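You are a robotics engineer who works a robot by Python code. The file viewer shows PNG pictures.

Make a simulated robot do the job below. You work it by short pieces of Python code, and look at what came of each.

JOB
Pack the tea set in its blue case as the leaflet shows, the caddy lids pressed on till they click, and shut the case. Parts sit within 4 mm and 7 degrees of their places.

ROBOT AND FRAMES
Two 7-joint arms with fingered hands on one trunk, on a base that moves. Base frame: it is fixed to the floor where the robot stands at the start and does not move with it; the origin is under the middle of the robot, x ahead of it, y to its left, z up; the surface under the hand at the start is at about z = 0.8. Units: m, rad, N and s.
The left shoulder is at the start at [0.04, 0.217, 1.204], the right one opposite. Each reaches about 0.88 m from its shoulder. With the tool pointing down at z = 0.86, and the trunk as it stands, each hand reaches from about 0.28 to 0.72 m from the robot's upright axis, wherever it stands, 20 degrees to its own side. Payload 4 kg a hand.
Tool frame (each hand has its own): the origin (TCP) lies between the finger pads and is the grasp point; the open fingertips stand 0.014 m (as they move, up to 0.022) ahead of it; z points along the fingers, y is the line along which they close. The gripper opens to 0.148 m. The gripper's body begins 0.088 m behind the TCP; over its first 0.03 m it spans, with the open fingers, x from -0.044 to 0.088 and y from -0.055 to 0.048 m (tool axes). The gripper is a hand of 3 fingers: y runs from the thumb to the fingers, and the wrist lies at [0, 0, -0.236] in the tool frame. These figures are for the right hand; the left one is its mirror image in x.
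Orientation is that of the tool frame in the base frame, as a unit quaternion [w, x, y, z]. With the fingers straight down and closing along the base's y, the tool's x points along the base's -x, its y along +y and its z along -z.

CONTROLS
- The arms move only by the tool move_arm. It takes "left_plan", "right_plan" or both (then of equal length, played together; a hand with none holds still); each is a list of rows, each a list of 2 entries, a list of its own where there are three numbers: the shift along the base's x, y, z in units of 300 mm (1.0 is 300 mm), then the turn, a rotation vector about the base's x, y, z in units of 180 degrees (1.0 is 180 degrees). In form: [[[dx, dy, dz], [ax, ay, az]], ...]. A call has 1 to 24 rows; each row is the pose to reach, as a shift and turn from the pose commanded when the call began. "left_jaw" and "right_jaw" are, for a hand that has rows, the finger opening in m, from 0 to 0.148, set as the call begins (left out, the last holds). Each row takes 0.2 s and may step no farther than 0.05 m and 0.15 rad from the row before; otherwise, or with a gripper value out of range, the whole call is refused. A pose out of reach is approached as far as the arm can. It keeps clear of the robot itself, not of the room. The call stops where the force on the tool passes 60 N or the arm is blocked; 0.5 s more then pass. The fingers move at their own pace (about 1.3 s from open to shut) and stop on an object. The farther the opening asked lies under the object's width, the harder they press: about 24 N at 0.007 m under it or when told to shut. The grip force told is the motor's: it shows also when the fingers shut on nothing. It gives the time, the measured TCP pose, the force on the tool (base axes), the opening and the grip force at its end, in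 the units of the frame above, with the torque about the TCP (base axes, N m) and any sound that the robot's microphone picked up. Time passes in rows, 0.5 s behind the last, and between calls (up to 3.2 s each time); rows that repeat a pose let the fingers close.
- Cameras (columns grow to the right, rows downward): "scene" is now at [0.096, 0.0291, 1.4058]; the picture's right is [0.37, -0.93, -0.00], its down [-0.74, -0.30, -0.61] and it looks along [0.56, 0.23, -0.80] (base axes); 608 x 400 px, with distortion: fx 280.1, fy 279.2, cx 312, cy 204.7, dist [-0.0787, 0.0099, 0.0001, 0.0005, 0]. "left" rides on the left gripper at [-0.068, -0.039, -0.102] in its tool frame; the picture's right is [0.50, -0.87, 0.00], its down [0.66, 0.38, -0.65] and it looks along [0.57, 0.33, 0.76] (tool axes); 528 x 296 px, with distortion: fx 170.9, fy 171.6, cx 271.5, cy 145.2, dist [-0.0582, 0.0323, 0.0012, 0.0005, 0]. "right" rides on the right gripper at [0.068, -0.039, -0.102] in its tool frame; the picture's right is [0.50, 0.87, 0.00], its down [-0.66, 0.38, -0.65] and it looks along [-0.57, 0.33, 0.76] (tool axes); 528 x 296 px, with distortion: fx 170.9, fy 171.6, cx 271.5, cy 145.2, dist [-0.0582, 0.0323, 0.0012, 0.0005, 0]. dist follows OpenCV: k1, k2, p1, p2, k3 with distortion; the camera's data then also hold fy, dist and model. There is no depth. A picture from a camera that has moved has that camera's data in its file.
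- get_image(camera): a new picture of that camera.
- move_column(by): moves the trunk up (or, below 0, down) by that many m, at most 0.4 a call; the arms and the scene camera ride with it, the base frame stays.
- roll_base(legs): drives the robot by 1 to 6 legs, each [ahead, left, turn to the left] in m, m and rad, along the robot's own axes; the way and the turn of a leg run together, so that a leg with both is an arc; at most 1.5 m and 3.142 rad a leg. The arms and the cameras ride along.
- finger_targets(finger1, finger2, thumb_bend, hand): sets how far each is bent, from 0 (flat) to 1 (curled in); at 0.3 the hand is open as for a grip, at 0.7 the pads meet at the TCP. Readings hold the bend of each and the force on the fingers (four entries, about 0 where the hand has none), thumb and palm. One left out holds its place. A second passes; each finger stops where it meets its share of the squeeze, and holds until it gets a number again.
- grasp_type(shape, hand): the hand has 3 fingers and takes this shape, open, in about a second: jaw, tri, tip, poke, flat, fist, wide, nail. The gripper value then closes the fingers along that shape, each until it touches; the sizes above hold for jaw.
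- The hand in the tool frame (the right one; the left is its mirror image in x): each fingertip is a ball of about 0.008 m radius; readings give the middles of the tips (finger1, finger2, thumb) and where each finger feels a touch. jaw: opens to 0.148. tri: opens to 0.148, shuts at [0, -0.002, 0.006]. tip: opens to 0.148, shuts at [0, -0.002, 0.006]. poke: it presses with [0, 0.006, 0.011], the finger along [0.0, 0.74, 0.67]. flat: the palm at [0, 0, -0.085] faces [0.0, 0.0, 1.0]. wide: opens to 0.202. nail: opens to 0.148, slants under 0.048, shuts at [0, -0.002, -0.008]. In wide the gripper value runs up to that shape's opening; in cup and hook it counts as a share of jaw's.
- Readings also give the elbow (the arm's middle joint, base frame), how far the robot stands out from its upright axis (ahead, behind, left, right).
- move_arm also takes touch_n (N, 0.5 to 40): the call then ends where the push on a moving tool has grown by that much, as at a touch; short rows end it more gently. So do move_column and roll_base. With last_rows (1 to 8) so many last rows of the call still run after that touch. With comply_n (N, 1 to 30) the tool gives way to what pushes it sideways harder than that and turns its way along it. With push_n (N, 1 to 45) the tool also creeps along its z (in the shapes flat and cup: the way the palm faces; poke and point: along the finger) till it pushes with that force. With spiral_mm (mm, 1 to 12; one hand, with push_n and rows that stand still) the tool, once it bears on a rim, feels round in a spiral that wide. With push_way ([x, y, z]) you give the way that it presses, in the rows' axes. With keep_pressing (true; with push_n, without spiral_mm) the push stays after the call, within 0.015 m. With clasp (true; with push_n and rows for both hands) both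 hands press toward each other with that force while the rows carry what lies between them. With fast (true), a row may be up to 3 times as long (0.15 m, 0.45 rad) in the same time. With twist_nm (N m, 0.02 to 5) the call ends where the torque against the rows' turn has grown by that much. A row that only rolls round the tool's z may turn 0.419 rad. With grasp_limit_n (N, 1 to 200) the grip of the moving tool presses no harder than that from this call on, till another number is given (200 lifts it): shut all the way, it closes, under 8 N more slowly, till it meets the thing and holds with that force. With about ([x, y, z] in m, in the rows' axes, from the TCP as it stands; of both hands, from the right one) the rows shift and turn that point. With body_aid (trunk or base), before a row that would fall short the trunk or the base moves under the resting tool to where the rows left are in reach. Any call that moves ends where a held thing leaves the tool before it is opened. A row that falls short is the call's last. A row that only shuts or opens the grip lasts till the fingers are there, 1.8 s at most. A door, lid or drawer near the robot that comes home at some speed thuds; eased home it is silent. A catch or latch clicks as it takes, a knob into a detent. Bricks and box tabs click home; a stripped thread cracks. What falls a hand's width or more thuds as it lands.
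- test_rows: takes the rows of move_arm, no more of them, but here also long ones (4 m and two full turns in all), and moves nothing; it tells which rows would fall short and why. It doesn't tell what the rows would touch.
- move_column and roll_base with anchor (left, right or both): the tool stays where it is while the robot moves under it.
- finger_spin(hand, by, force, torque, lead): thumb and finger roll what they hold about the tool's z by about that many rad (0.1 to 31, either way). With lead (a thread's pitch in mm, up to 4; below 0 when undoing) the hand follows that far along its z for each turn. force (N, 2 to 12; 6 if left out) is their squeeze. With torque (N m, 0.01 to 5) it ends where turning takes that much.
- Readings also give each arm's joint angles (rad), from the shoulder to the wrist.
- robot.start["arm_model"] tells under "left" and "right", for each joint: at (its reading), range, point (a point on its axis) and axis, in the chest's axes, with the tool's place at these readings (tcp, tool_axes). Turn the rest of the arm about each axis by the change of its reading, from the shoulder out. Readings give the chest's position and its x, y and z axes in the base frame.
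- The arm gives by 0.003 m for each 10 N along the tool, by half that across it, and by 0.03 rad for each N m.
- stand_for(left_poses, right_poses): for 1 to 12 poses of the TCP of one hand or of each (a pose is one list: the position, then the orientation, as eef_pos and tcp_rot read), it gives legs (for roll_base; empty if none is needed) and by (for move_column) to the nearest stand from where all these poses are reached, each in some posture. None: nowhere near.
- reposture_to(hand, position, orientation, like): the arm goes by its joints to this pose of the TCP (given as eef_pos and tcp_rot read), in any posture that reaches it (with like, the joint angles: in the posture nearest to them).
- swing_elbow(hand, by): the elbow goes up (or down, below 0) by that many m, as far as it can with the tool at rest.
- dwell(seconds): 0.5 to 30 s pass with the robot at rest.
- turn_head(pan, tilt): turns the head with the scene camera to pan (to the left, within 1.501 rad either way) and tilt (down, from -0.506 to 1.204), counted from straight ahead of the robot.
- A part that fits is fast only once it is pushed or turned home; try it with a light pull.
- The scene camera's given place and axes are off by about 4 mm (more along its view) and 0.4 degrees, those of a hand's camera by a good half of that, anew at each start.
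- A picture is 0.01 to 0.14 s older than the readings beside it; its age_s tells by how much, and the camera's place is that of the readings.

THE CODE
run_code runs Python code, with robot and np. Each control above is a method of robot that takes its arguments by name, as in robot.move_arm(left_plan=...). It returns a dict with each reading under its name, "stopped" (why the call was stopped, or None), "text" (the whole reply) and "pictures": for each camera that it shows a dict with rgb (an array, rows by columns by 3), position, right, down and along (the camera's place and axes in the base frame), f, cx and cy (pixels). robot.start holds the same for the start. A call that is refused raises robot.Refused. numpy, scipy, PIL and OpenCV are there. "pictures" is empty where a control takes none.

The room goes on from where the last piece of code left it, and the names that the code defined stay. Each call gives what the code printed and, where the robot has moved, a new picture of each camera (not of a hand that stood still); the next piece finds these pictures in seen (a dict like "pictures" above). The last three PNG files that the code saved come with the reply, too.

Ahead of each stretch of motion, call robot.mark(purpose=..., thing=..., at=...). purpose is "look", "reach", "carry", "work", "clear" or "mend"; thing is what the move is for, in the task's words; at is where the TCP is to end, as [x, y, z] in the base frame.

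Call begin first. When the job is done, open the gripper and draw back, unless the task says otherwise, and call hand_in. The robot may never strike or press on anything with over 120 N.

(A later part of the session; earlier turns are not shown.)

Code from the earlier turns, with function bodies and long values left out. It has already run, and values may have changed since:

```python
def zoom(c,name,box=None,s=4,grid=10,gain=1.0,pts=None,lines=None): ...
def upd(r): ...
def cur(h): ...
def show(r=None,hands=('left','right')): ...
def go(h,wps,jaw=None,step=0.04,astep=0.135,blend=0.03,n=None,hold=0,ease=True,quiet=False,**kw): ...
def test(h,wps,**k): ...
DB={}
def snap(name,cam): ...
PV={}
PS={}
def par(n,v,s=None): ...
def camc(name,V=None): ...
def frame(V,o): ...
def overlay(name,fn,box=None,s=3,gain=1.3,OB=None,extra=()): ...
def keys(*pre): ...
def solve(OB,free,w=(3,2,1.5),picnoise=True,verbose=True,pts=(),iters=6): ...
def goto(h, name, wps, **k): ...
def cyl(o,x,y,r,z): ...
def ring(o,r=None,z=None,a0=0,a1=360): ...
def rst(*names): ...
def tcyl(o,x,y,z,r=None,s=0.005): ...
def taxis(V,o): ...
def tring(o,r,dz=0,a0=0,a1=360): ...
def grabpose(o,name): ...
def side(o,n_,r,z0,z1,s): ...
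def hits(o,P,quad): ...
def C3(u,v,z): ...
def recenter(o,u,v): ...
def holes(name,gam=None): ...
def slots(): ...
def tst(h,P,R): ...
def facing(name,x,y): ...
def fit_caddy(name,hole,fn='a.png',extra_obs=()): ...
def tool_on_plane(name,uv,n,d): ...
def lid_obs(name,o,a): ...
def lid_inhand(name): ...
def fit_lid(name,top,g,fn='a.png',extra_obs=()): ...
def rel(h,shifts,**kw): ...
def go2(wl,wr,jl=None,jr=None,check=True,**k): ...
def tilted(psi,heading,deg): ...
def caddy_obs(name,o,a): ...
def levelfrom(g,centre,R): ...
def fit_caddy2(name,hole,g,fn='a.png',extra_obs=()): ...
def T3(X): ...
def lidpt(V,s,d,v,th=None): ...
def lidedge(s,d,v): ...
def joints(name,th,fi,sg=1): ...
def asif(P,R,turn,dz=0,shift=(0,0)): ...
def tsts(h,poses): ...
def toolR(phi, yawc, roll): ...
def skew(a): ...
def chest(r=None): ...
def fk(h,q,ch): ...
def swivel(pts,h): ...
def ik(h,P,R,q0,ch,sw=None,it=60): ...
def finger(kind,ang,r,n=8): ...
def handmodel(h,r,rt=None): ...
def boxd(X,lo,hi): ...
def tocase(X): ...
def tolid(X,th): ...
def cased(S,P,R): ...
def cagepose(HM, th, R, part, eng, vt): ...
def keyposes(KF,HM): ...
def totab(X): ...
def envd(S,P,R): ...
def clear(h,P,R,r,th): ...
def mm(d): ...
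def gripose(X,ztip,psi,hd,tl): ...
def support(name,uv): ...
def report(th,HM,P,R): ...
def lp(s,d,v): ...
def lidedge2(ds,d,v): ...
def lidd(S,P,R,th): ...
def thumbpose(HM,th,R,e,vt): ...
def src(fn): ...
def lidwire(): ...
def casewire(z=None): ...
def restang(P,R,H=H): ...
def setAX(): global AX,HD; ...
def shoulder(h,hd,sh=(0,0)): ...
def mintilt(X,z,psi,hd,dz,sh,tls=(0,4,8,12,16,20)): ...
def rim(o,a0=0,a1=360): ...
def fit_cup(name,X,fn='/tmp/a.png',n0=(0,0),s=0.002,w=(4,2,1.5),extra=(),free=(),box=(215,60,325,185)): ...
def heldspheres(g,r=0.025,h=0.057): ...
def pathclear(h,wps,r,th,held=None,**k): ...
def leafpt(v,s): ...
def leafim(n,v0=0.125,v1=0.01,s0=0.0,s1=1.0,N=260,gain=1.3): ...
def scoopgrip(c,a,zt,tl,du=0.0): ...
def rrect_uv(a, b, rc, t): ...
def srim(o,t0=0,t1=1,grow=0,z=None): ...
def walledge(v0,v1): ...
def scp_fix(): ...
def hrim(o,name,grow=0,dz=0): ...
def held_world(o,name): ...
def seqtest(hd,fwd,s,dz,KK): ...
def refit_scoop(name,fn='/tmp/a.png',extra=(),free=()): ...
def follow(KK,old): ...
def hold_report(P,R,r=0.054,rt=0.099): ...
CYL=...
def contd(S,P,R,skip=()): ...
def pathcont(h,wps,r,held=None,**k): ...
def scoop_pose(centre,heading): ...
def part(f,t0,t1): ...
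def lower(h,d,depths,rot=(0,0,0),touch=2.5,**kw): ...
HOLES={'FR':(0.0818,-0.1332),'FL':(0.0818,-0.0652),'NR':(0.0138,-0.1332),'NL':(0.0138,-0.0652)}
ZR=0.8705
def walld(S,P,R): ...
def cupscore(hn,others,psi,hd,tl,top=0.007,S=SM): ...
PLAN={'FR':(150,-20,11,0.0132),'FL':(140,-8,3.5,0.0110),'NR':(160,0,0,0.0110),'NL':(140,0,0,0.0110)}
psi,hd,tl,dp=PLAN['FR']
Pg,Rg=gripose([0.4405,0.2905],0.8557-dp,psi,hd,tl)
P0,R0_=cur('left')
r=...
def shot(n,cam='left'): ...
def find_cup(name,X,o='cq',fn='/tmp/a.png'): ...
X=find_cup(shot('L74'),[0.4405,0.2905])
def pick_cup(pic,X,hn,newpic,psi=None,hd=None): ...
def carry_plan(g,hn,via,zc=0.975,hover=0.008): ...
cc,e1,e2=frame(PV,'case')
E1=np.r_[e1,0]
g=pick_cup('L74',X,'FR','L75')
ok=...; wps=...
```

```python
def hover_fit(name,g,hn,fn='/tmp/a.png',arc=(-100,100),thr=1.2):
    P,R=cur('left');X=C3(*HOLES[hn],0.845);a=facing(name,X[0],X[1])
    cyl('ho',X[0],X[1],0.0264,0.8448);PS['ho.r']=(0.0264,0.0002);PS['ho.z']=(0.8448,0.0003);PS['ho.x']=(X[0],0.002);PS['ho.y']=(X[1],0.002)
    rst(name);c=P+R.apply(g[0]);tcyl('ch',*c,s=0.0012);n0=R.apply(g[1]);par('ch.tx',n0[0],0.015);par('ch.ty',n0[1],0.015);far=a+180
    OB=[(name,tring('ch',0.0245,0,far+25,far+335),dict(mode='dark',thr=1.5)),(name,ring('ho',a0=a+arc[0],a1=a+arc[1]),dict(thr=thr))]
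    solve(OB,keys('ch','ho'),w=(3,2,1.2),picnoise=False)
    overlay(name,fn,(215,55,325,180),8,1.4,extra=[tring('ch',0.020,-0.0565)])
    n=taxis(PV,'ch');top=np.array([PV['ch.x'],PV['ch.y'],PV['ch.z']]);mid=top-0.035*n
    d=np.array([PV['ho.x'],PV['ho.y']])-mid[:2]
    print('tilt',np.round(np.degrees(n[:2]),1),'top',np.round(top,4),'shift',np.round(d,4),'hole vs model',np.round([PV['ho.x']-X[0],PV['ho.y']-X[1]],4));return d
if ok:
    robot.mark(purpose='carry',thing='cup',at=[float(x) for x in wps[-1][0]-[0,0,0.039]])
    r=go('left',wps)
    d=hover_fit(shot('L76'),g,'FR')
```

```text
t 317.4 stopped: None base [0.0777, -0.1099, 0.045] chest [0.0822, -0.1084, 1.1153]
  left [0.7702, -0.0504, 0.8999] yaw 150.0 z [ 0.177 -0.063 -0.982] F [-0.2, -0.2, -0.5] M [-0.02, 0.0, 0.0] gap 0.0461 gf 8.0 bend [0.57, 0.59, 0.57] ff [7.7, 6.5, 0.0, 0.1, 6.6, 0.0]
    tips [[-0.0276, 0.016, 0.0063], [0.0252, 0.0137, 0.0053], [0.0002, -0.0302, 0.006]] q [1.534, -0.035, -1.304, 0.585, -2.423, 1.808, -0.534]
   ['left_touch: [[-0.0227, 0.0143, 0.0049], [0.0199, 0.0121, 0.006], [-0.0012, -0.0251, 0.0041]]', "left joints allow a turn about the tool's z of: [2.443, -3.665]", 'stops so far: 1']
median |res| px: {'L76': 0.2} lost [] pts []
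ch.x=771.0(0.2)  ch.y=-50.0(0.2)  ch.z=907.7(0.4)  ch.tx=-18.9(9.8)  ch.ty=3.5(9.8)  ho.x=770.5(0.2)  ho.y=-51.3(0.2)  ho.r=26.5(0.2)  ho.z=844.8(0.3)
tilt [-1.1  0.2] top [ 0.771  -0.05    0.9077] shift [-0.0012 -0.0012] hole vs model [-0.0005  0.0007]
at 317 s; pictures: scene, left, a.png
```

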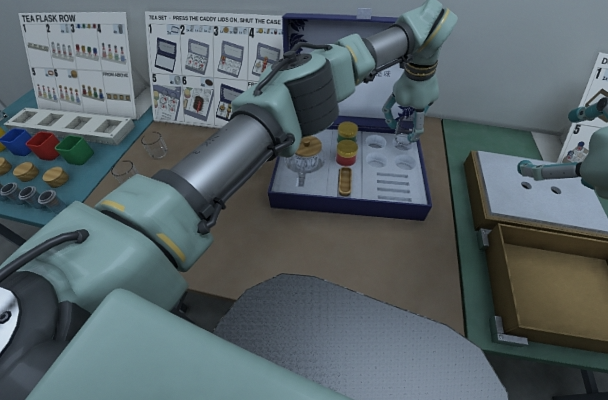

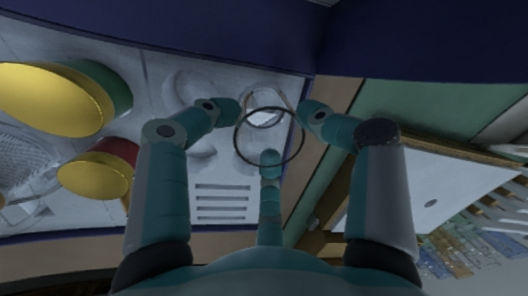

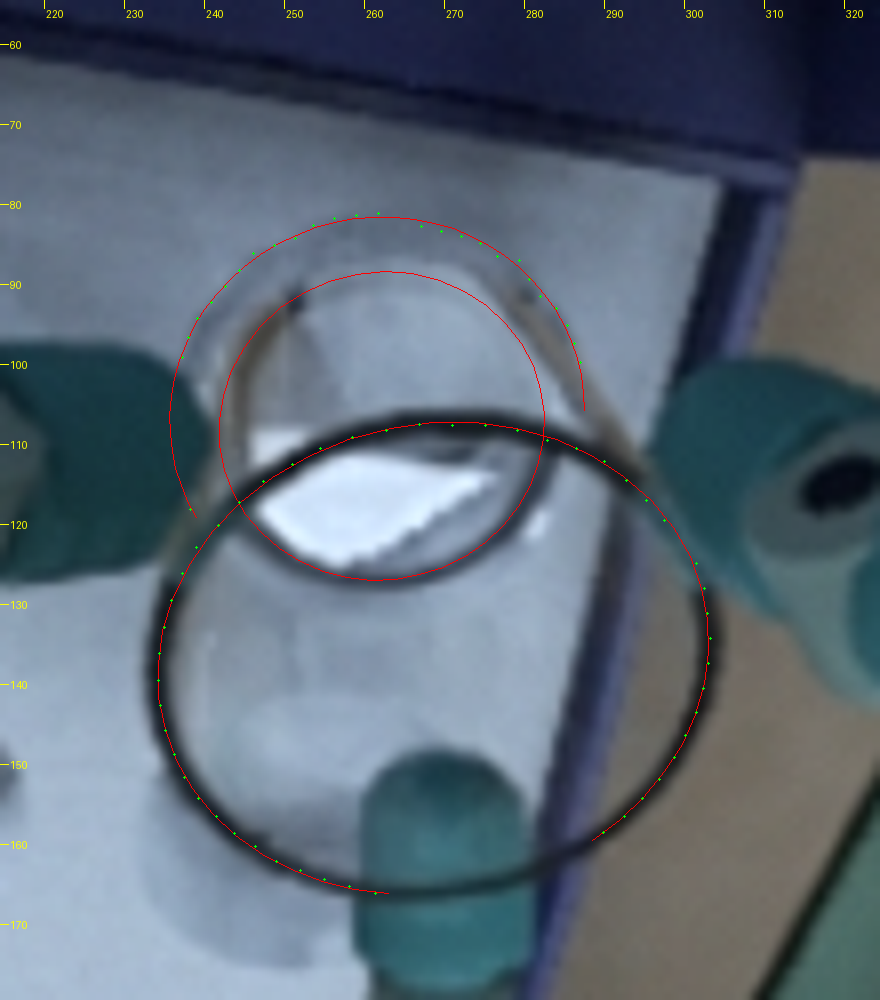

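```python
def set_cup(d,name):
    h=PV['ch.z']-0.8702
    r=lower('left',d,[h*f for f in (0.15,0.35,0.55,0.72,0.86,0.95)]+[h+0.001,h+0.003])
    P,R=cur('left');shot(name);rst(name);tcyl('ch',*(P+R.apply(g[0])),s=0.0012);n0=R.apply(g[1]);par('ch.tx',n0[0],0.02);par('ch.ty',n0[1],0.02);far=facing(name,P[0],P[1])+180
    solve([(name,tring('ch',0.0245,0,far+25,far+335),dict(mode='dark',thr=1.5))],keys('ch'),w=(3,2,1.2),picnoise=False)
    return r
r=set_cup(d,'L77')
```

```text
t 320.0 stopped: stopped in row 8 (left hand): the force on the tool changed by as much as was asked; the commanded pose now lies on the row's line, as far along as the tool got base [0.0777, -0.1099, 0.045] chest [0.0822, -0.1086, 1.1153]
  left [0.7688, -0.0545, 0.8644] yaw 150.0 z [ 0.176 -0.066 -0.982] F [-0.2, -0.6, 0.0] M [0.0, 0.01, -0.02] gap 0.0461 gf 8.1 bend [0.57, 0.59, 0.57] ff [8.1, 7.1, 0.0, 0.0, 6.4, 0.0]
    tips [[-0.0276, 0.016, 0.0063], [0.0248, 0.0153, 0.0065], [0.0002, -0.0302, 0.006]] q [1.475, -0.033, -1.307, 0.597, -2.424, 1.744, -0.497]
   ['left_touch: [[-0.0236, 0.0135, 0.0062], [0.0193, 0.0134, 0.0069], [-0.0012, -0.025, 0.004]]', "left joints allow a turn about the tool's z of: [2.443, -3.665]", 'stops so far: 1', "stopped in row 8 (left hand): the force on the tool changed by as much as was asked; the commanded pose now lies on the row's line, as far along as the tool got"]
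median |res| px: {'L77': 0.15} lost [] pts []
ch.x=769.2(0.2)  ch.y=-53.4(0.2)  ch.z=871.4(0.4)  ch.tx=-20.3(10.7)  ch.ty=7.6(11.4)
at 320 s; pictures: scene, left
```

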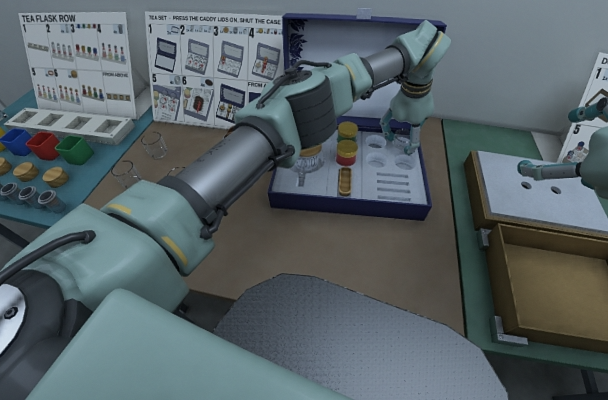

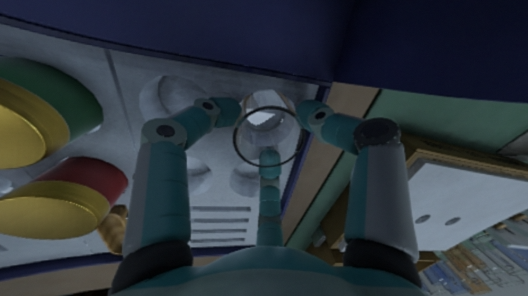

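```python
d=hover_fit('L77',g,'FR',arc=(-80,80),thr=0.8)
zoom(camc('L77'),'/tmp/b.png',(130,50,340,230),5,10,2.2)
```

```text
median |res| px: {'L77': 0.18} lost [] pts []
ch.x=769.2(0.2)  ch.y=-53.4(0.2)  ch.z=871.3(0.4)  ch.tx=-16.1(9.8)  ch.ty=6.1(10.2)  ho.x=770.8(0.2)  ho.y=-53.4(0.2)  ho.r=26.4(0.2)  ho.z=844.8(0.3)
tilt [-0.9  0.3] top [ 0.7692 -0.0534  0.8713] shift [0.0011 0.0003] hole vs model [-0.0001 -0.0014]
at 320 s; pictures: a.png, b.png
```

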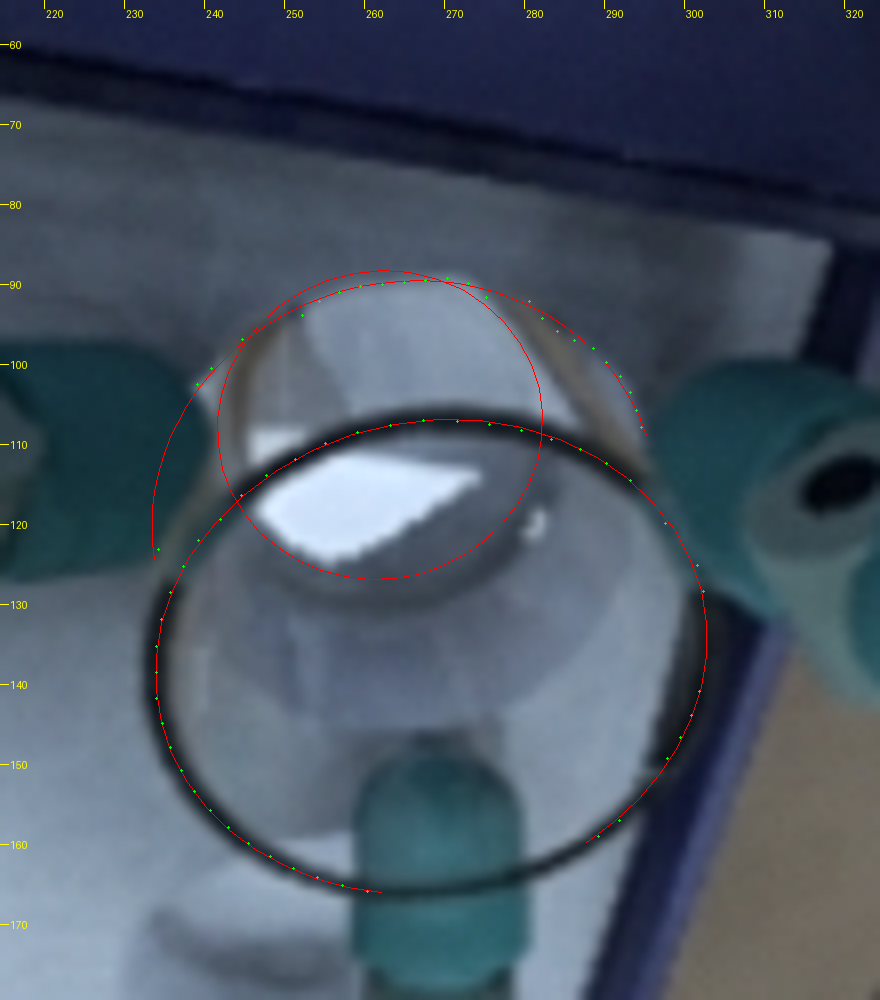

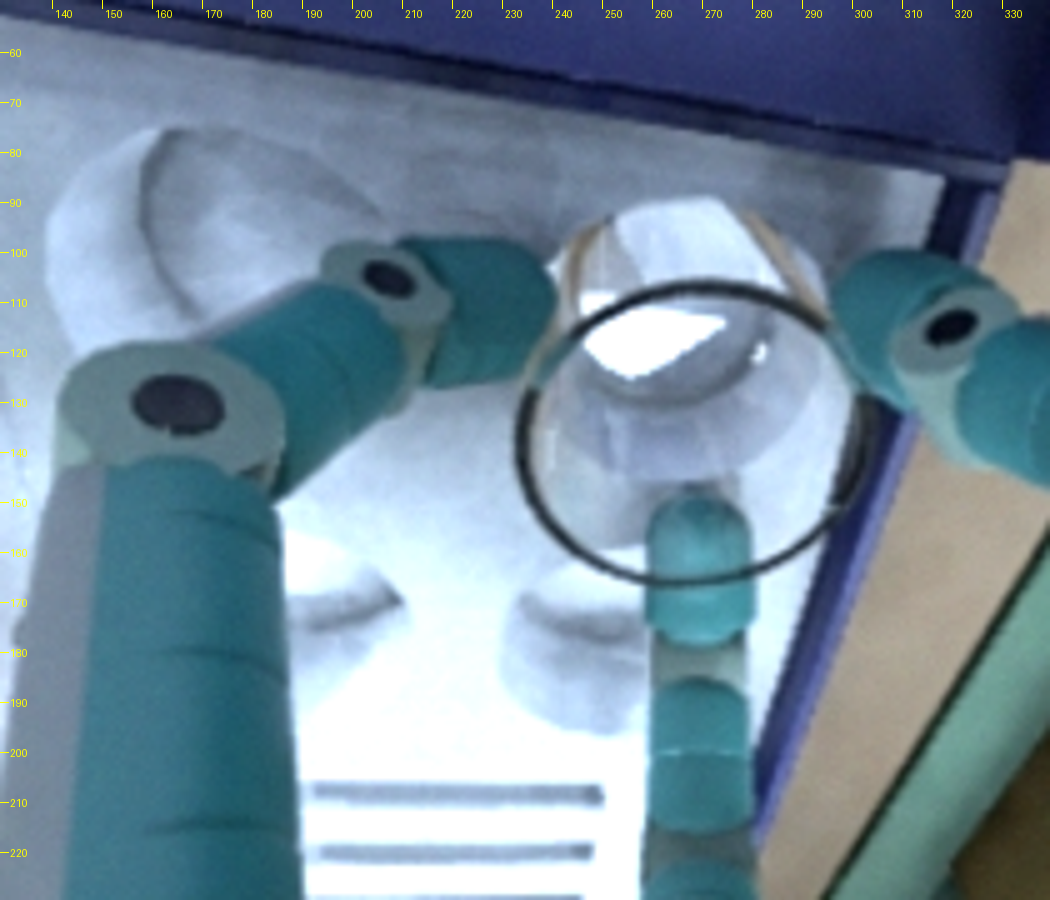

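```python
def pick_cup(pic,X,hn,newpic,psi=None):
    p_,h_,tl,dp=PLAN[hn];psi=p_ if psi is None else psi;hd=h_+(psi-p_)
    Pg,Rg=gripose(X,0.8557-dp,psi,hd,tl)
    robot.mark(purpose='reach',thing='cup',at=[float(x) for x in Pg])
    r=goto('left',pic,[(Pg+[0,0,0.03],Rg),(Pg,Rg)],step=0.017,blend=0.01,quiet=True,jaw=0.067)
    if r['stopped'] is not None or np.linalg.norm(r['left_wrist_force'])>3: show(r,('left',));return None
    go('left',[(None,None)],jaw=0,n=1,grasp_limit_n=8)
    g=fit_cup(shot(newpic),[X[0],X[1],0.8557]);print(g)
    return (g[0],cur('left')[1].inv().apply([0,0,1.]))
def next_cup(X,hn,via,pic,psi=None,zc=0.965):
    p_,h_,tl,dp=PLAN[hn];psi=p_ if psi is None else psi;hd=h_+(psi-p_)
    Pg,Rg=gripose(X,0.8557-dp,psi,hd,tl);P0,R0_=cur('left')
    wps=[(P0+[0,0,0.055],R0_)]+[(np.r_[v,zc],None) for v in via]+[(Pg+[0,0,0.10],Rg),(Pg+[0,0,0.05],Rg)]
    wps[len(via)]=(wps[len(via)][0],Rg)
    print(pathclear('left',wps,0.0365,100.3),pathcont('left',wps,0.0365));tt=test('left',wps)
    if 'every row' not in tt['text']: return None
    robot.mark(purpose='clear',thing='cup',at=[float(x) for x in wps[0][0]])
    r=go('left',[(None,None)],jaw=0.057,n=1)
    shot(pic+'r')
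    if np.linalg.norm(r['left_wrist_force'])>4: return None
    robot.mark(purpose='reach',thing='cup',at=[float(x) for x in Pg])
    r=go('left',wps);return find_cup(shot(pic),X)
XD=find_cup('L74',[0.438,0.389])
X=next_cup(XD,'FL',[C3(-0.02,-0.09,0)[:2],C3(-0.09,0.12,0)[:2],(0.47,0.30)],'L78')
```

```text
median |res| px: {'L74': 0.18} lost [] pts []
cq.x=436.9(0.8)  cq.y=388.8(0.8)  cup.R=24.5(0.1)  cup.z=855.6(0.6)
{'lid': 14, 'case': 9, 'wall': 130, 'leaf': 226, 'tab': 55} {'green': 55, 'red': 64, 'pot': 65, 'knob': 67, 'handle': 69}
19 rows: every row is in reach
left fingertips at the last pose, as now bent (base frame): [[0.443, 0.422, 0.894], [0.41, 0.381, 0.893], [0.46, 0.371, 0.896]]
t 320.9 stopped: None base [0.0777, -0.1099, 0.045] chest [0.0821, -0.1086, 1.1153]
  left [0.7689, -0.0542, 0.8648] yaw 150.0 z [ 0.178 -0.065 -0.982] F [-0.8, 0.8, 0.5] M [0.0, 0.02, 0.03] gap 0.0558 gf 0.0 bend [0.54, 0.56, 0.55] ff [0.0, 0.5, 0.1, 0.0, 0.0, 0.0]
    tips [[-0.0319, 0.018, 0.0057], [0.0293, 0.0169, 0.006], [0.0007, -0.0361, 0.0059]] q [1.475, -0.033, -1.307, 0.597, -2.424, 1.744, -0.497]
   ['left_mean force: [0.23, 0.41, 0.23]', 'left_touch: [-, [0.026, 0.0211, 0.015], -]', 'right_mean force: [0.19, -0.07, 0.1]', "left joints allow a turn about the tool's z of: [2.443, -3.665]", 'stops so far: 1']
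t 326.1 stopped: None base [0.0777, -0.1099, 0.045] chest [0.082, -0.1078, 1.1163]
  left [0.4385, 0.3883, 0.901] yaw 139.7 z [ 0.057 -0.009 -0.998] F [-0.2, -0.1, 0.2] M [0.0, 0.03, 0.0] gap 0.0565 gf 0.0 bend [0.55, 0.55, 0.55] ff [0.0, 0.0, 0.0, 0.1, 0.0, 0.0]
    tips [[-0.0314, 0.0181, 0.0057], [0.0318, 0.0187, 0.0057], [0.0007, -0.0361, 0.0059]] q [1.478, 1.471, -1.401, 1.93, -2.197, 1.936, -0.923]
   ["left joints allow a turn about the tool's z of: [2.094, -3.84]", 'stops so far: 1']
median |res| px: {'L78': 0.11} lost [] pts []
cq.x=439.0(0.8)  cq.y=391.1(0.7)  cup.R=24.4(0.1)  cup.z=855.5(0.6)
at 326 s; pictures: scene, left, a.png
```

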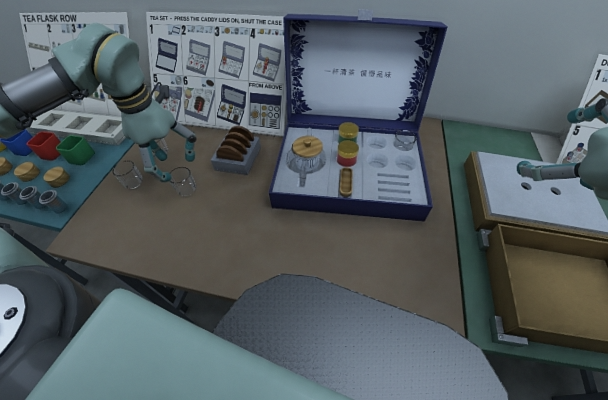

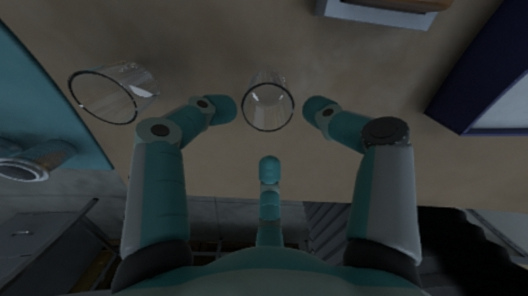

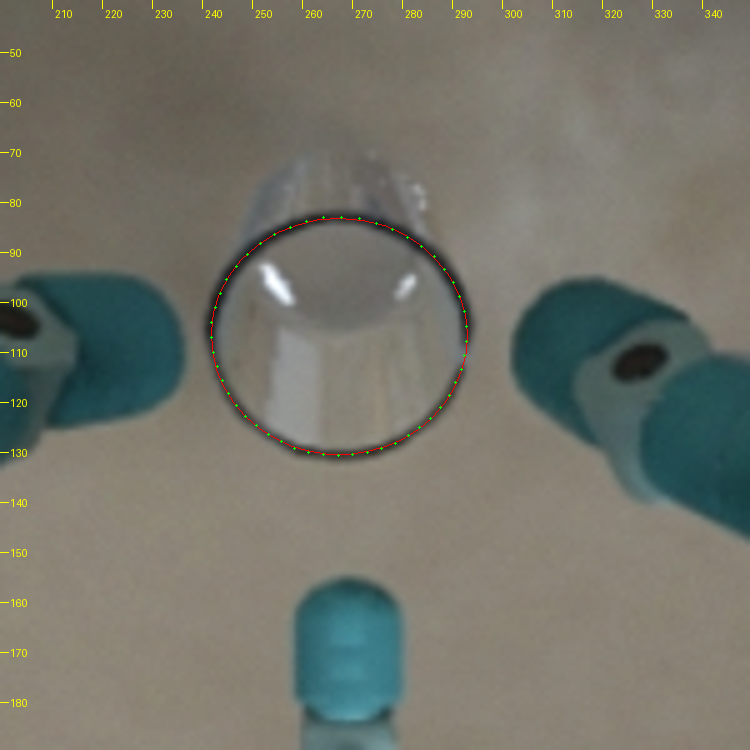

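```python
CYL['FR']=(*HOLES['FR'],0.0255,ZR)
g=pick_cup('L78',X,'FL','L79')
if g is not None:
    wps,ok=carry_plan(g,'FL',[(0.47,0.28),C3(-0.075,0.07,0)[:2],C3(-0.02,-0.055,0)[:2]])
    if ok and np.hypot(PV['ch.tx'],PV['ch.ty'])<0.05 and min(pathcont('left',wps,0.031,heldspheres(g)).values())>4:
        robot.mark(purpose='carry',thing='cup',at=[float(x) for x in wps[-1][0]-[0,0,0.039]])
        r=go('left',wps)
        d=hover_fit(shot('L80'),g,'FL')
```

```text
t 328.9 stopped: None base [0.0777, -0.1099, 0.045] chest [0.082, -0.1077, 1.1163]
  left [0.4366, 0.3904, 0.8513] yaw 140.0 z [ 0.066 -0.004 -0.998] F [-0.5, 0.6, -0.8] M [-0.02, 0.01, -0.01] gap 0.0462 gf 8.1 bend [0.58, 0.58, 0.58] ff [6.9, 5.4, 0.1, 0.1, 6.9, 0.0]
    tips [[-0.026, 0.0167, 0.0063], [0.0265, 0.0151, 0.0062], [-0.0004, -0.0307, 0.0068]] q [1.361, 1.478, -1.438, 1.937, -2.173, 1.735, -0.815]
   ['left_mean force: [0.03, 0.03, 0.14]', 'left_touch: [[-0.0212, 0.0125, 0.005], [0.0217, 0.0122, 0.0057], [-0.0006, -0.0248, 0.0054]]', 'right_mean force: [0.06, -0.1, -0.12]', "left joints allow a turn about the tool's z of: [2.094, -3.84]", 'stops so far: 1']
median |res| px: {'L79': 0.1} lost [] pts []
ch.x=437.9(0.7)  ch.y=389.2(0.7)  ch.z=856.0(0.8)  ch.tx=-6.8(12.9)  ch.ty=-5.2(12.5)
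tilt 0.5 deg foot [0.4383 0.3895 0.7993]
(array([ 0.0005, -0.0011, -0.0058]), array([-0.0292, -0.0506, -0.9983]))
{'lid': 25, 'case': 42, 'wall': 120, 'leaf': 204, 'tab': 44, 'hlid': 19, 'hcase': -5, 'hwall': 186, 'hleaf': 211} {'green': 21, 'red': 32, 'pot': 37, 'knob': 55, 'handle': 31, 'FR': 17}
19 rows: every row is in reach
left fingertips at the last pose, as now bent (base frame): [[0.754, 0.043, 0.899], [0.722, 0.003, 0.897], [0.773, -0.006, 0.9]]
t 334.1 stopped: None base [0.0777, -0.1099, 0.045] chest [0.0818, -0.1103, 1.1175]
  left [0.749, 0.0134, 0.9057] yaw 140.2 z [ 0.062 -0.011 -0.998] F [0.3, 0.1, -1.3] M [-0.03, 0.01, 0.02] gap 0.0462 gf 8.1 bend [0.58, 0.58, 0.57] ff [7.1, 5.7, 0.0, 0.0, 8.3, 0.0]
    tips [[-0.0276, 0.0156, 0.0062], [0.0255, 0.0154, 0.0049], [0.0, -0.031, 0.0056]] q [1.58, 0.079, -1.445, 0.642, -2.321, 1.936, -0.812]
   ['left_touch: [[-0.0224, 0.0122, 0.0046], [0.0221, 0.0108, 0.0041], [0.0002, -0.0264, 0.0052]]', "left joints allow a turn about the tool's z of: [2.094, -4.014]", 'stops so far: 1']
median |res| px: {'L80': 0.16} lost [] pts []
ch.x=750.7(0.2)  ch.y=11.9(0.1)  ch.z=909.4(0.4)  ch.tx=0.6(9.7)  ch.ty=-0.6(9.5)  ho.x=749.9(0.2)  ho.y=11.9(0.2)  ho.r=26.2(0.2)  ho.z=844.7(0.3)
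tilt [ 0. -0.] top [0.7507 0.0119 0.9094] shift [-0.0008 -0.    ] hole vs model [ 0.0006 -0.0006]
at 334 s; pictures: scene, left, a.png
```

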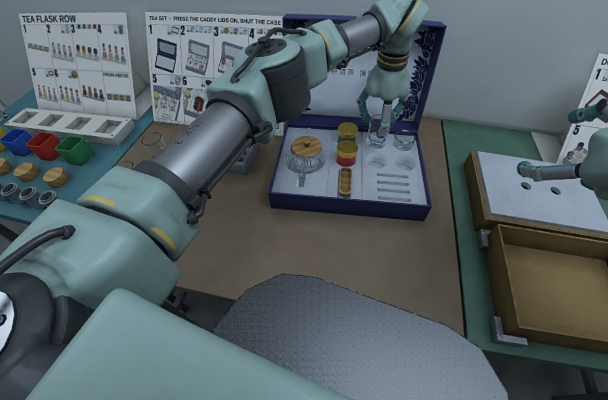

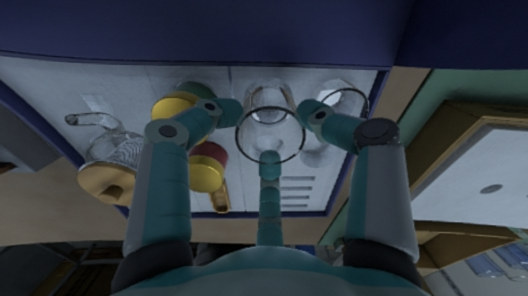

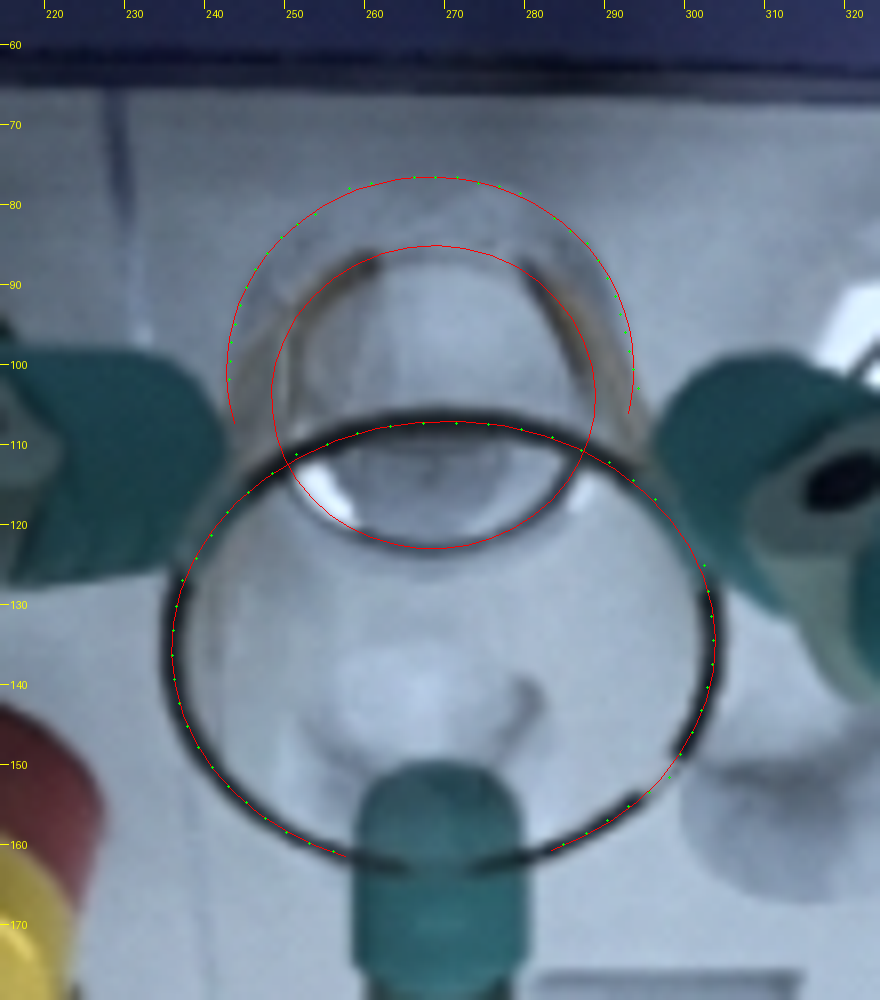

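```python
r=set_cup(d,'L81');d=hover_fit('L81',g,'FL',arc=(-80,80),thr=0.8)
```

```text
t 337.1 stopped: stopped in row 8 (left hand): the force on the tool changed by as much as was asked; the commanded pose now lies on the row's line, as far along as the tool got base [0.0777, -0.1099, 0.045] chest [0.0816, -0.1105, 1.1175]
  left [0.7492, 0.0132, 0.8632] yaw 140.0 z [ 0.064 -0.01  -0.998] F [0.8, -0.2, 1.2] M [-0.03, -0.02, -0.01] gap 0.0462 gf 7.9 bend [0.58, 0.58, 0.57] ff [7.3, 5.7, 0.0, 0.1, 8.7, 0.1]
    tips [[-0.0258, 0.0155, 0.0061], [0.0255, 0.0154, 0.0049], [0.0, -0.031, 0.0056]] q [1.51, 0.086, -1.44, 0.661, -2.325, 1.861, -0.764]
   ['left_touch: [[-0.0213, 0.0123, 0.0057], [0.0217, 0.011, 0.0053], [0.0002, -0.0259, 0.0051]]', "left joints allow a turn about the tool's z of: [2.269, -3.84]", 'stops so far: 1', "stopped in row 8 (left hand): the force on the tool changed by as much as was asked; the commanded pose now lies on the row's line, as far along as the tool got"]
median |res| px: {'L81': 0.12} lost [] pts []
ch.x=749.2(0.3)  ch.y=11.4(0.1)  ch.z=868.8(0.4)  ch.tx=10.6(10.9)  ch.ty=6.0(10.5)
median |res| px: {'L81': 0.12} lost [] pts []
ch.x=749.2(0.2)  ch.y=11.5(0.1)  ch.z=868.8(0.4)  ch.tx=8.9(9.8)  ch.ty=7.3(9.6)  ho.x=749.4(0.2)  ho.y=11.6(0.2)  ho.r=26.4(0.2)  ho.z=844.8(0.3)
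tilt [0.5 0.4] top [0.7492 0.0115 0.8688] shift [0.0005 0.0004] hole vs model [ 0.0001 -0.0009]
at 337 s; pictures: scene, left, a.png
```

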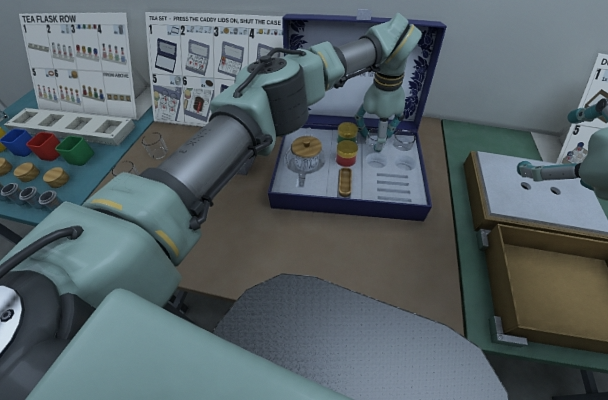

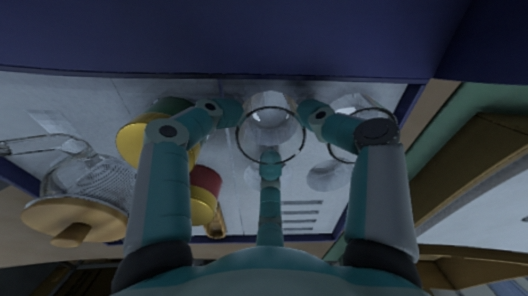

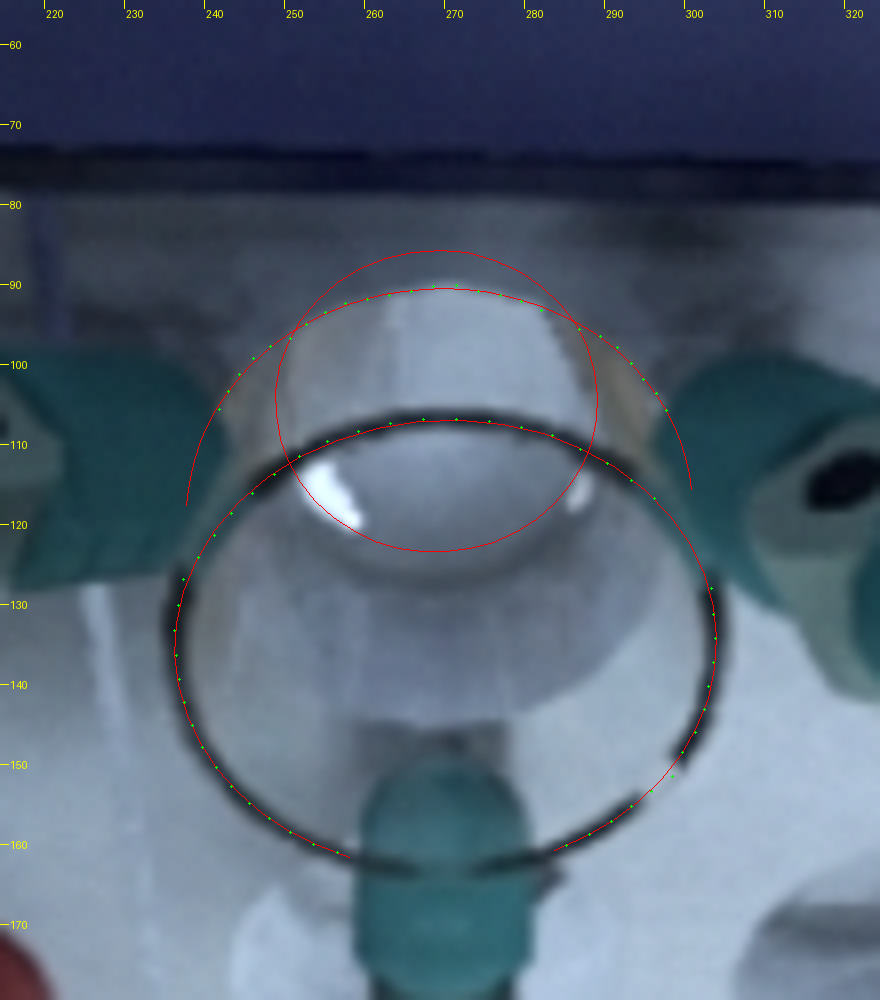

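```python
ZR=0.869;CYL['FR']=(*HOLES['FR'],0.0255,ZR)
PLAN['NR']=(160,0,0,0.0100);PLAN['NL']=(140,0,0,0.0100)
X=next_cup([0.3994,0.5363],'NR',[C3(-0.01,-0.05,0)[:2],C3(-0.09,0.12,0)[:2],(0.44,0.42)],'L82')
```

```text
{'lid': 17, 'case': 10, 'wall': 120, 'leaf': 198, 'tab': 56} {'green': 6, 'red': 43, 'pot': 66, 'knob': 60, 'handle': 71, 'FR': 8}
22 rows: every row is in reach
left fingertips at the last pose, as now bent (base frame): [[0.394, 0.566, 0.896], [0.376, 0.517, 0.897], [0.428, 0.526, 0.896]]
t 338.3 stopped: None base [0.0777, -0.1099, 0.045] chest [0.0817, -0.1105, 1.1175]
  left [0.7494, 0.0133, 0.8629] yaw 140.1 z [ 0.062 -0.009 -0.998] F [0.0, 0.7, 0.2] M [0.01, -0.01, 0.02] gap 0.0565 gf 0.1 bend [0.55, 0.55, 0.55] ff [0.0, 0.0, 0.0, 0.0, 0.1, 0.0]
    tips [[-0.0313, 0.0178, 0.0057], [0.0309, 0.0175, 0.0067], [0.0012, -0.0357, 0.0058]] q [1.51, 0.084, -1.44, 0.658, -2.325, 1.861, -0.766]
   ['left_mean force: [-0.04, 0.23, 0.72]', 'right_mean force: [0.15, 0.27, 0.24]', "left joints allow a turn about the tool's z of: [2.269, -3.84]", 'stops so far: 1']
t 343.2 stopped: None base [0.0777, -0.1099, 0.045] chest [0.0818, -0.1068, 1.1193]
  left [0.3981, 0.5398, 0.9021] yaw 160.0 z [ 0.001  0.006 -1.   ] F [-0.1, 0.4, 0.9] M [-0.01, 0.03, 0.01] gap 0.0567 gf 0.0 bend [0.55, 0.55, 0.55] ff [0.1, 0.0, 0.1, 0.1, 0.0, 0.0]
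    tips [[-0.0313, 0.0177, 0.0059], [0.0309, 0.0175, 0.0067], [-0.0006, -0.0371, 0.0067]] q [1.602, 1.562, -1.534, 1.499, -2.246, 2.004, -1.124]
   ["left joints allow a turn about the tool's z of: [1.745, -4.014]", 'stops so far: 1']
median |res| px: {'L82': 0.14} lost [] pts []
cq.x=399.0(0.8)  cq.y=534.7(0.8)  cup.R=24.6(0.1)  cup.z=855.9(0.6)
at 343 s; pictures: scene, left, a.png
```

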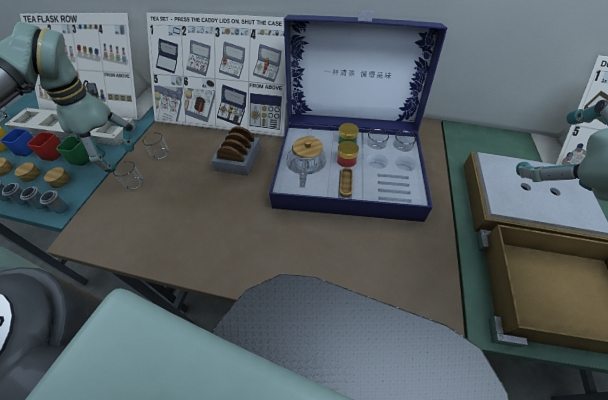

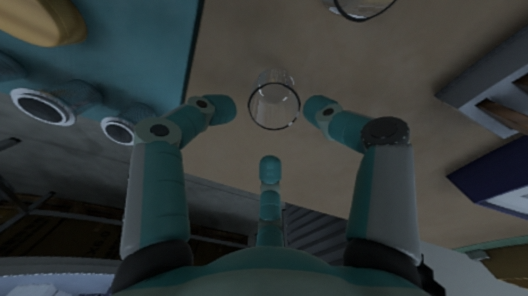

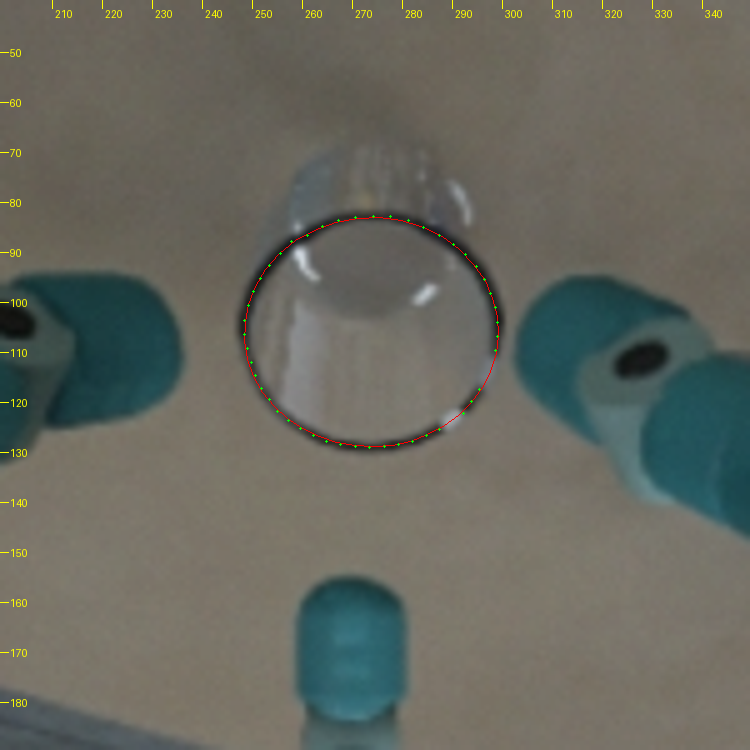

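```python
CYL['FL']=(*HOLES['FL'],0.0255,ZR)
g=pick_cup('L82',X,'NR','L83')
if g is not None:
    wps,ok=carry_plan(g,'NR',[(0.44,0.38),C3(-0.085,0.08,0)[:2],C3(-0.04,-0.08,0)[:2]])
    if ok and np.hypot(PV['ch.tx'],PV['ch.ty'])<0.05 and min(pathcont('left',wps,0.031,heldspheres(g)).values())>4:
        robot.mark(purpose='carry',thing='cup',at=[float(x) for x in wps[-1][0]-[0,0,0.04]])
        r=go('left',wps)
        d=hover_fit(shot('L84'),g,'NR')
```

```text
t 347.0 stopped: None base [0.0777, -0.1099, 0.045] chest [0.0819, -0.1067, 1.1193]
  left [0.4006, 0.5322, 0.8521] yaw 160.0 z [ 0.001 -0.004 -1.   ] F [-0.1, 0.2, -0.3] M [0.01, 0.02, 0.03] gap 0.0452 gf 7.8 bend [0.58, 0.57, 0.58] ff [6.7, 6.1, 0.0, 0.0, 6.7, 0.0]
    tips [[-0.026, 0.0163, 0.0057], [0.0273, 0.0145, 0.0057], [0.0004, -0.0296, 0.0059]] q [1.497, 1.562, -1.592, 1.518, -2.114, 1.775, -0.991]
   ['left_mean force: [-0.02, -0.01, -0.11]', 'left_touch: [[-0.0212, 0.0129, 0.0049], [0.023, 0.0118, 0.0048], [0.0002, -0.0238, 0.0059]]', 'right_mean force: [0.08, -0.17, 0.01]', "left joints allow a turn about the tool's z of: [1.92, -4.014]", 'stops so far: 1']
median |res| px: {'L83': 0.07} lost [] pts []
ch.x=399.9(1.0)  ch.y=530.2(1.1)  ch.z=856.9(1.6)  ch.tx=-37.0(24.4)  ch.ty=1.7(48.3)
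tilt 2.1 deg foot [0.402  0.5301 0.8002]
(array([ 0.0015,  0.0001, -0.0051]), array([ 0.0156,  0.031 , -0.9994]))
{'lid': 69, 'case': 41, 'wall': 181, 'leaf': 207, 'tab': 47, 'hlid': 86, 'hcase': -5, 'hwall': 247, 'hleaf': 216} {'green': 81, 'red': 43, 'pot': 41, 'knob': 62, 'handle': 30, 'FR': 17, 'FL': 46}
22 rows: every row is in reach
left fingertips at the last pose, as now bent (base frame): [[0.7, -0.043, 0.899], [0.682, -0.095, 0.899], [0.734, -0.084, 0.899]]
t 352.9 stopped: None base [0.0777, -0.1099, 0.045] chest [0.0822, -0.1097, 1.1177]
  left [0.7056, -0.0727, 0.9033] yaw 160.0 z [ 0.001 -0.002 -1.   ] F [-0.6, -0.3, -0.1] M [-0.01, 0.02, 0.02] gap 0.0453 gf 8.5 bend [0.58, 0.58, 0.58] ff [6.7, 6.5, 0.0, 0.1, 6.9, 0.0]
    tips [[-0.0266, 0.0153, 0.0056], [0.027, 0.0166, 0.0051], [0.0004, -0.0296, 0.0059]] q [1.562, -0.019, -1.421, 0.761, -2.374, 2.042, -0.307]
   ['left_touch: [[-0.0217, 0.013, 0.0049], [0.0227, 0.0121, 0.0049], [0.0001, -0.024, 0.0062]]', "left joints allow a turn about the tool's z of: [2.793, -3.491]", 'stops so far: 1']
median |res| px: {'L84': 0.15} lost [] pts []
ch.x=704.2(0.2)  ch.y=-74.3(0.2)  ch.z=907.6(0.4)  ch.tx=11.8(9.0)  ch.ty=-4.2(9.1)  ho.x=706.0(0.2)  ho.y=-74.0(0.2)  ho.r=26.3(0.2)  ho.z=844.8(0.3)
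tilt [ 0.7 -0.2] top [ 0.7042 -0.0743  0.9076] shift [0.0023 0.0002] hole vs model [-0.0004 -0.0004]
at 353 s; pictures: scene, left, a.png
```

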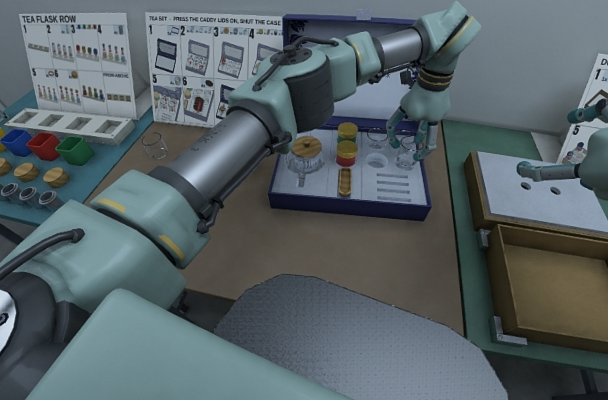

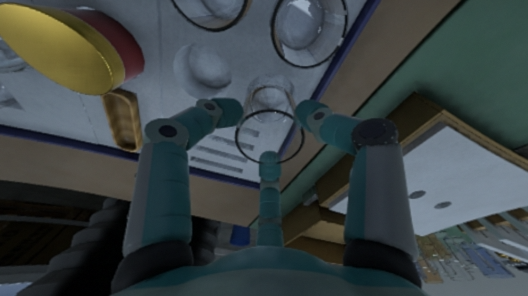

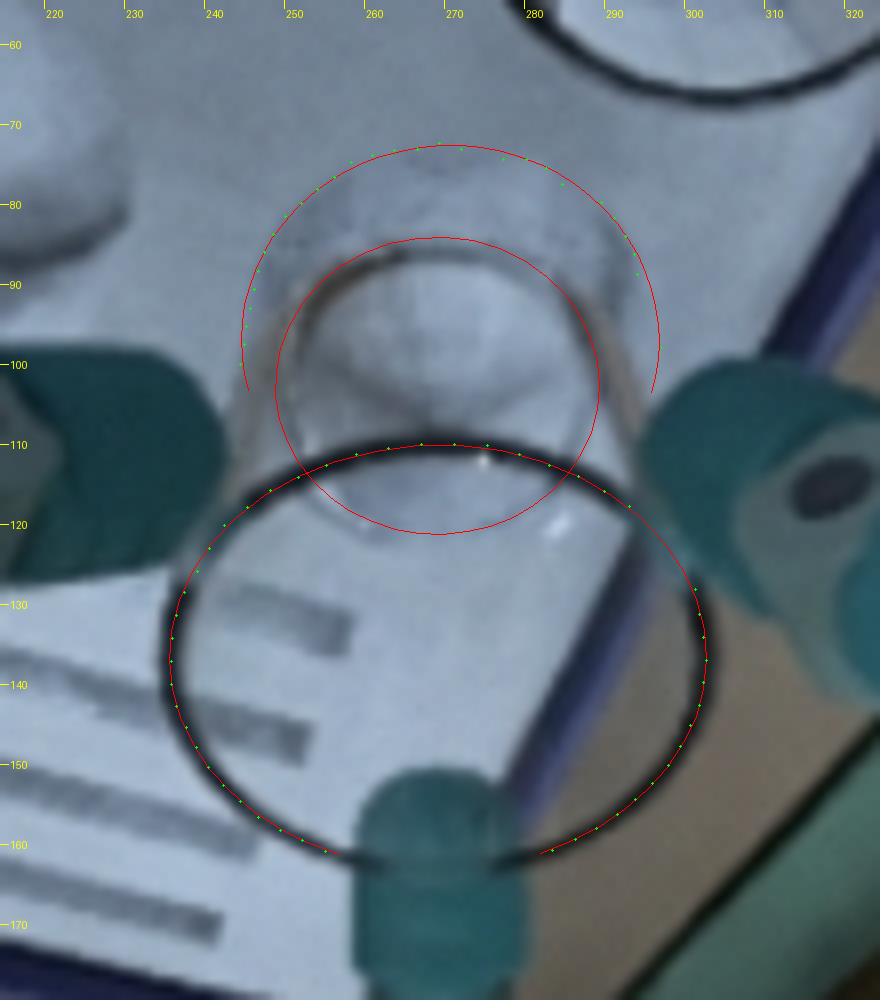

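```python
def set_cup(d,name):
    h=PV['ch.z']-0.8690
    r=lower('left',d,[h*f for f in (0.15,0.35,0.55,0.72,0.86,0.95)]+[h+0.001,h+0.003]);shot(name);return r
r=set_cup(d,'L85');d=hover_fit('L85',g,'NR',arc=(-80,80),thr=0.8)
```

```text
t 355.2 stopped: None base [0.0777, -0.1099, 0.045] chest [0.0817, -0.1098, 1.1178]
  left [0.7073, -0.0731, 0.8648] yaw 160.0 z [ 0.003 -0.    -1.   ] F [-1.5, 0.5, 1.3] M [0.0, 0.01, 0.0] gap 0.0452 gf 7.8 bend [0.58, 0.58, 0.58] ff [6.7, 6.9, 0.1, 0.0, 7.5, 0.0]
    tips [[-0.0266, 0.0153, 0.0056], [0.027, 0.0166, 0.0051], [0.0004, -0.0296, 0.0059]] q [1.497, -0.03, -1.421, 0.735, -2.381, 1.967, -0.286]
   ['left_touch: [[-0.0215, 0.0129, 0.0054], [0.0221, 0.0117, 0.0046], [0.0003, -0.023, 0.005]]', "left joints allow a turn about the tool's z of: [2.793, -3.491]", 'stops so far: 1']
median |res| px: {'L85': 0.15} lost [] pts []
ch.x=708.1(0.3)  ch.y=-74.4(0.2)  ch.z=868.3(0.4)  ch.tx=7.1(9.1)  ch.ty=-5.7(9.1)  ho.x=707.8(0.2)  ho.y=-74.4(0.2)  ho.r=26.4(0.2)  ho.z=844.8(0.3)
tilt [ 0.4 -0.3] top [ 0.7081 -0.0744  0.8683] shift [-0.     -0.0002] hole vs model [ 0.0013 -0.0008]
at 355 s; pictures: scene, left, a.png
```

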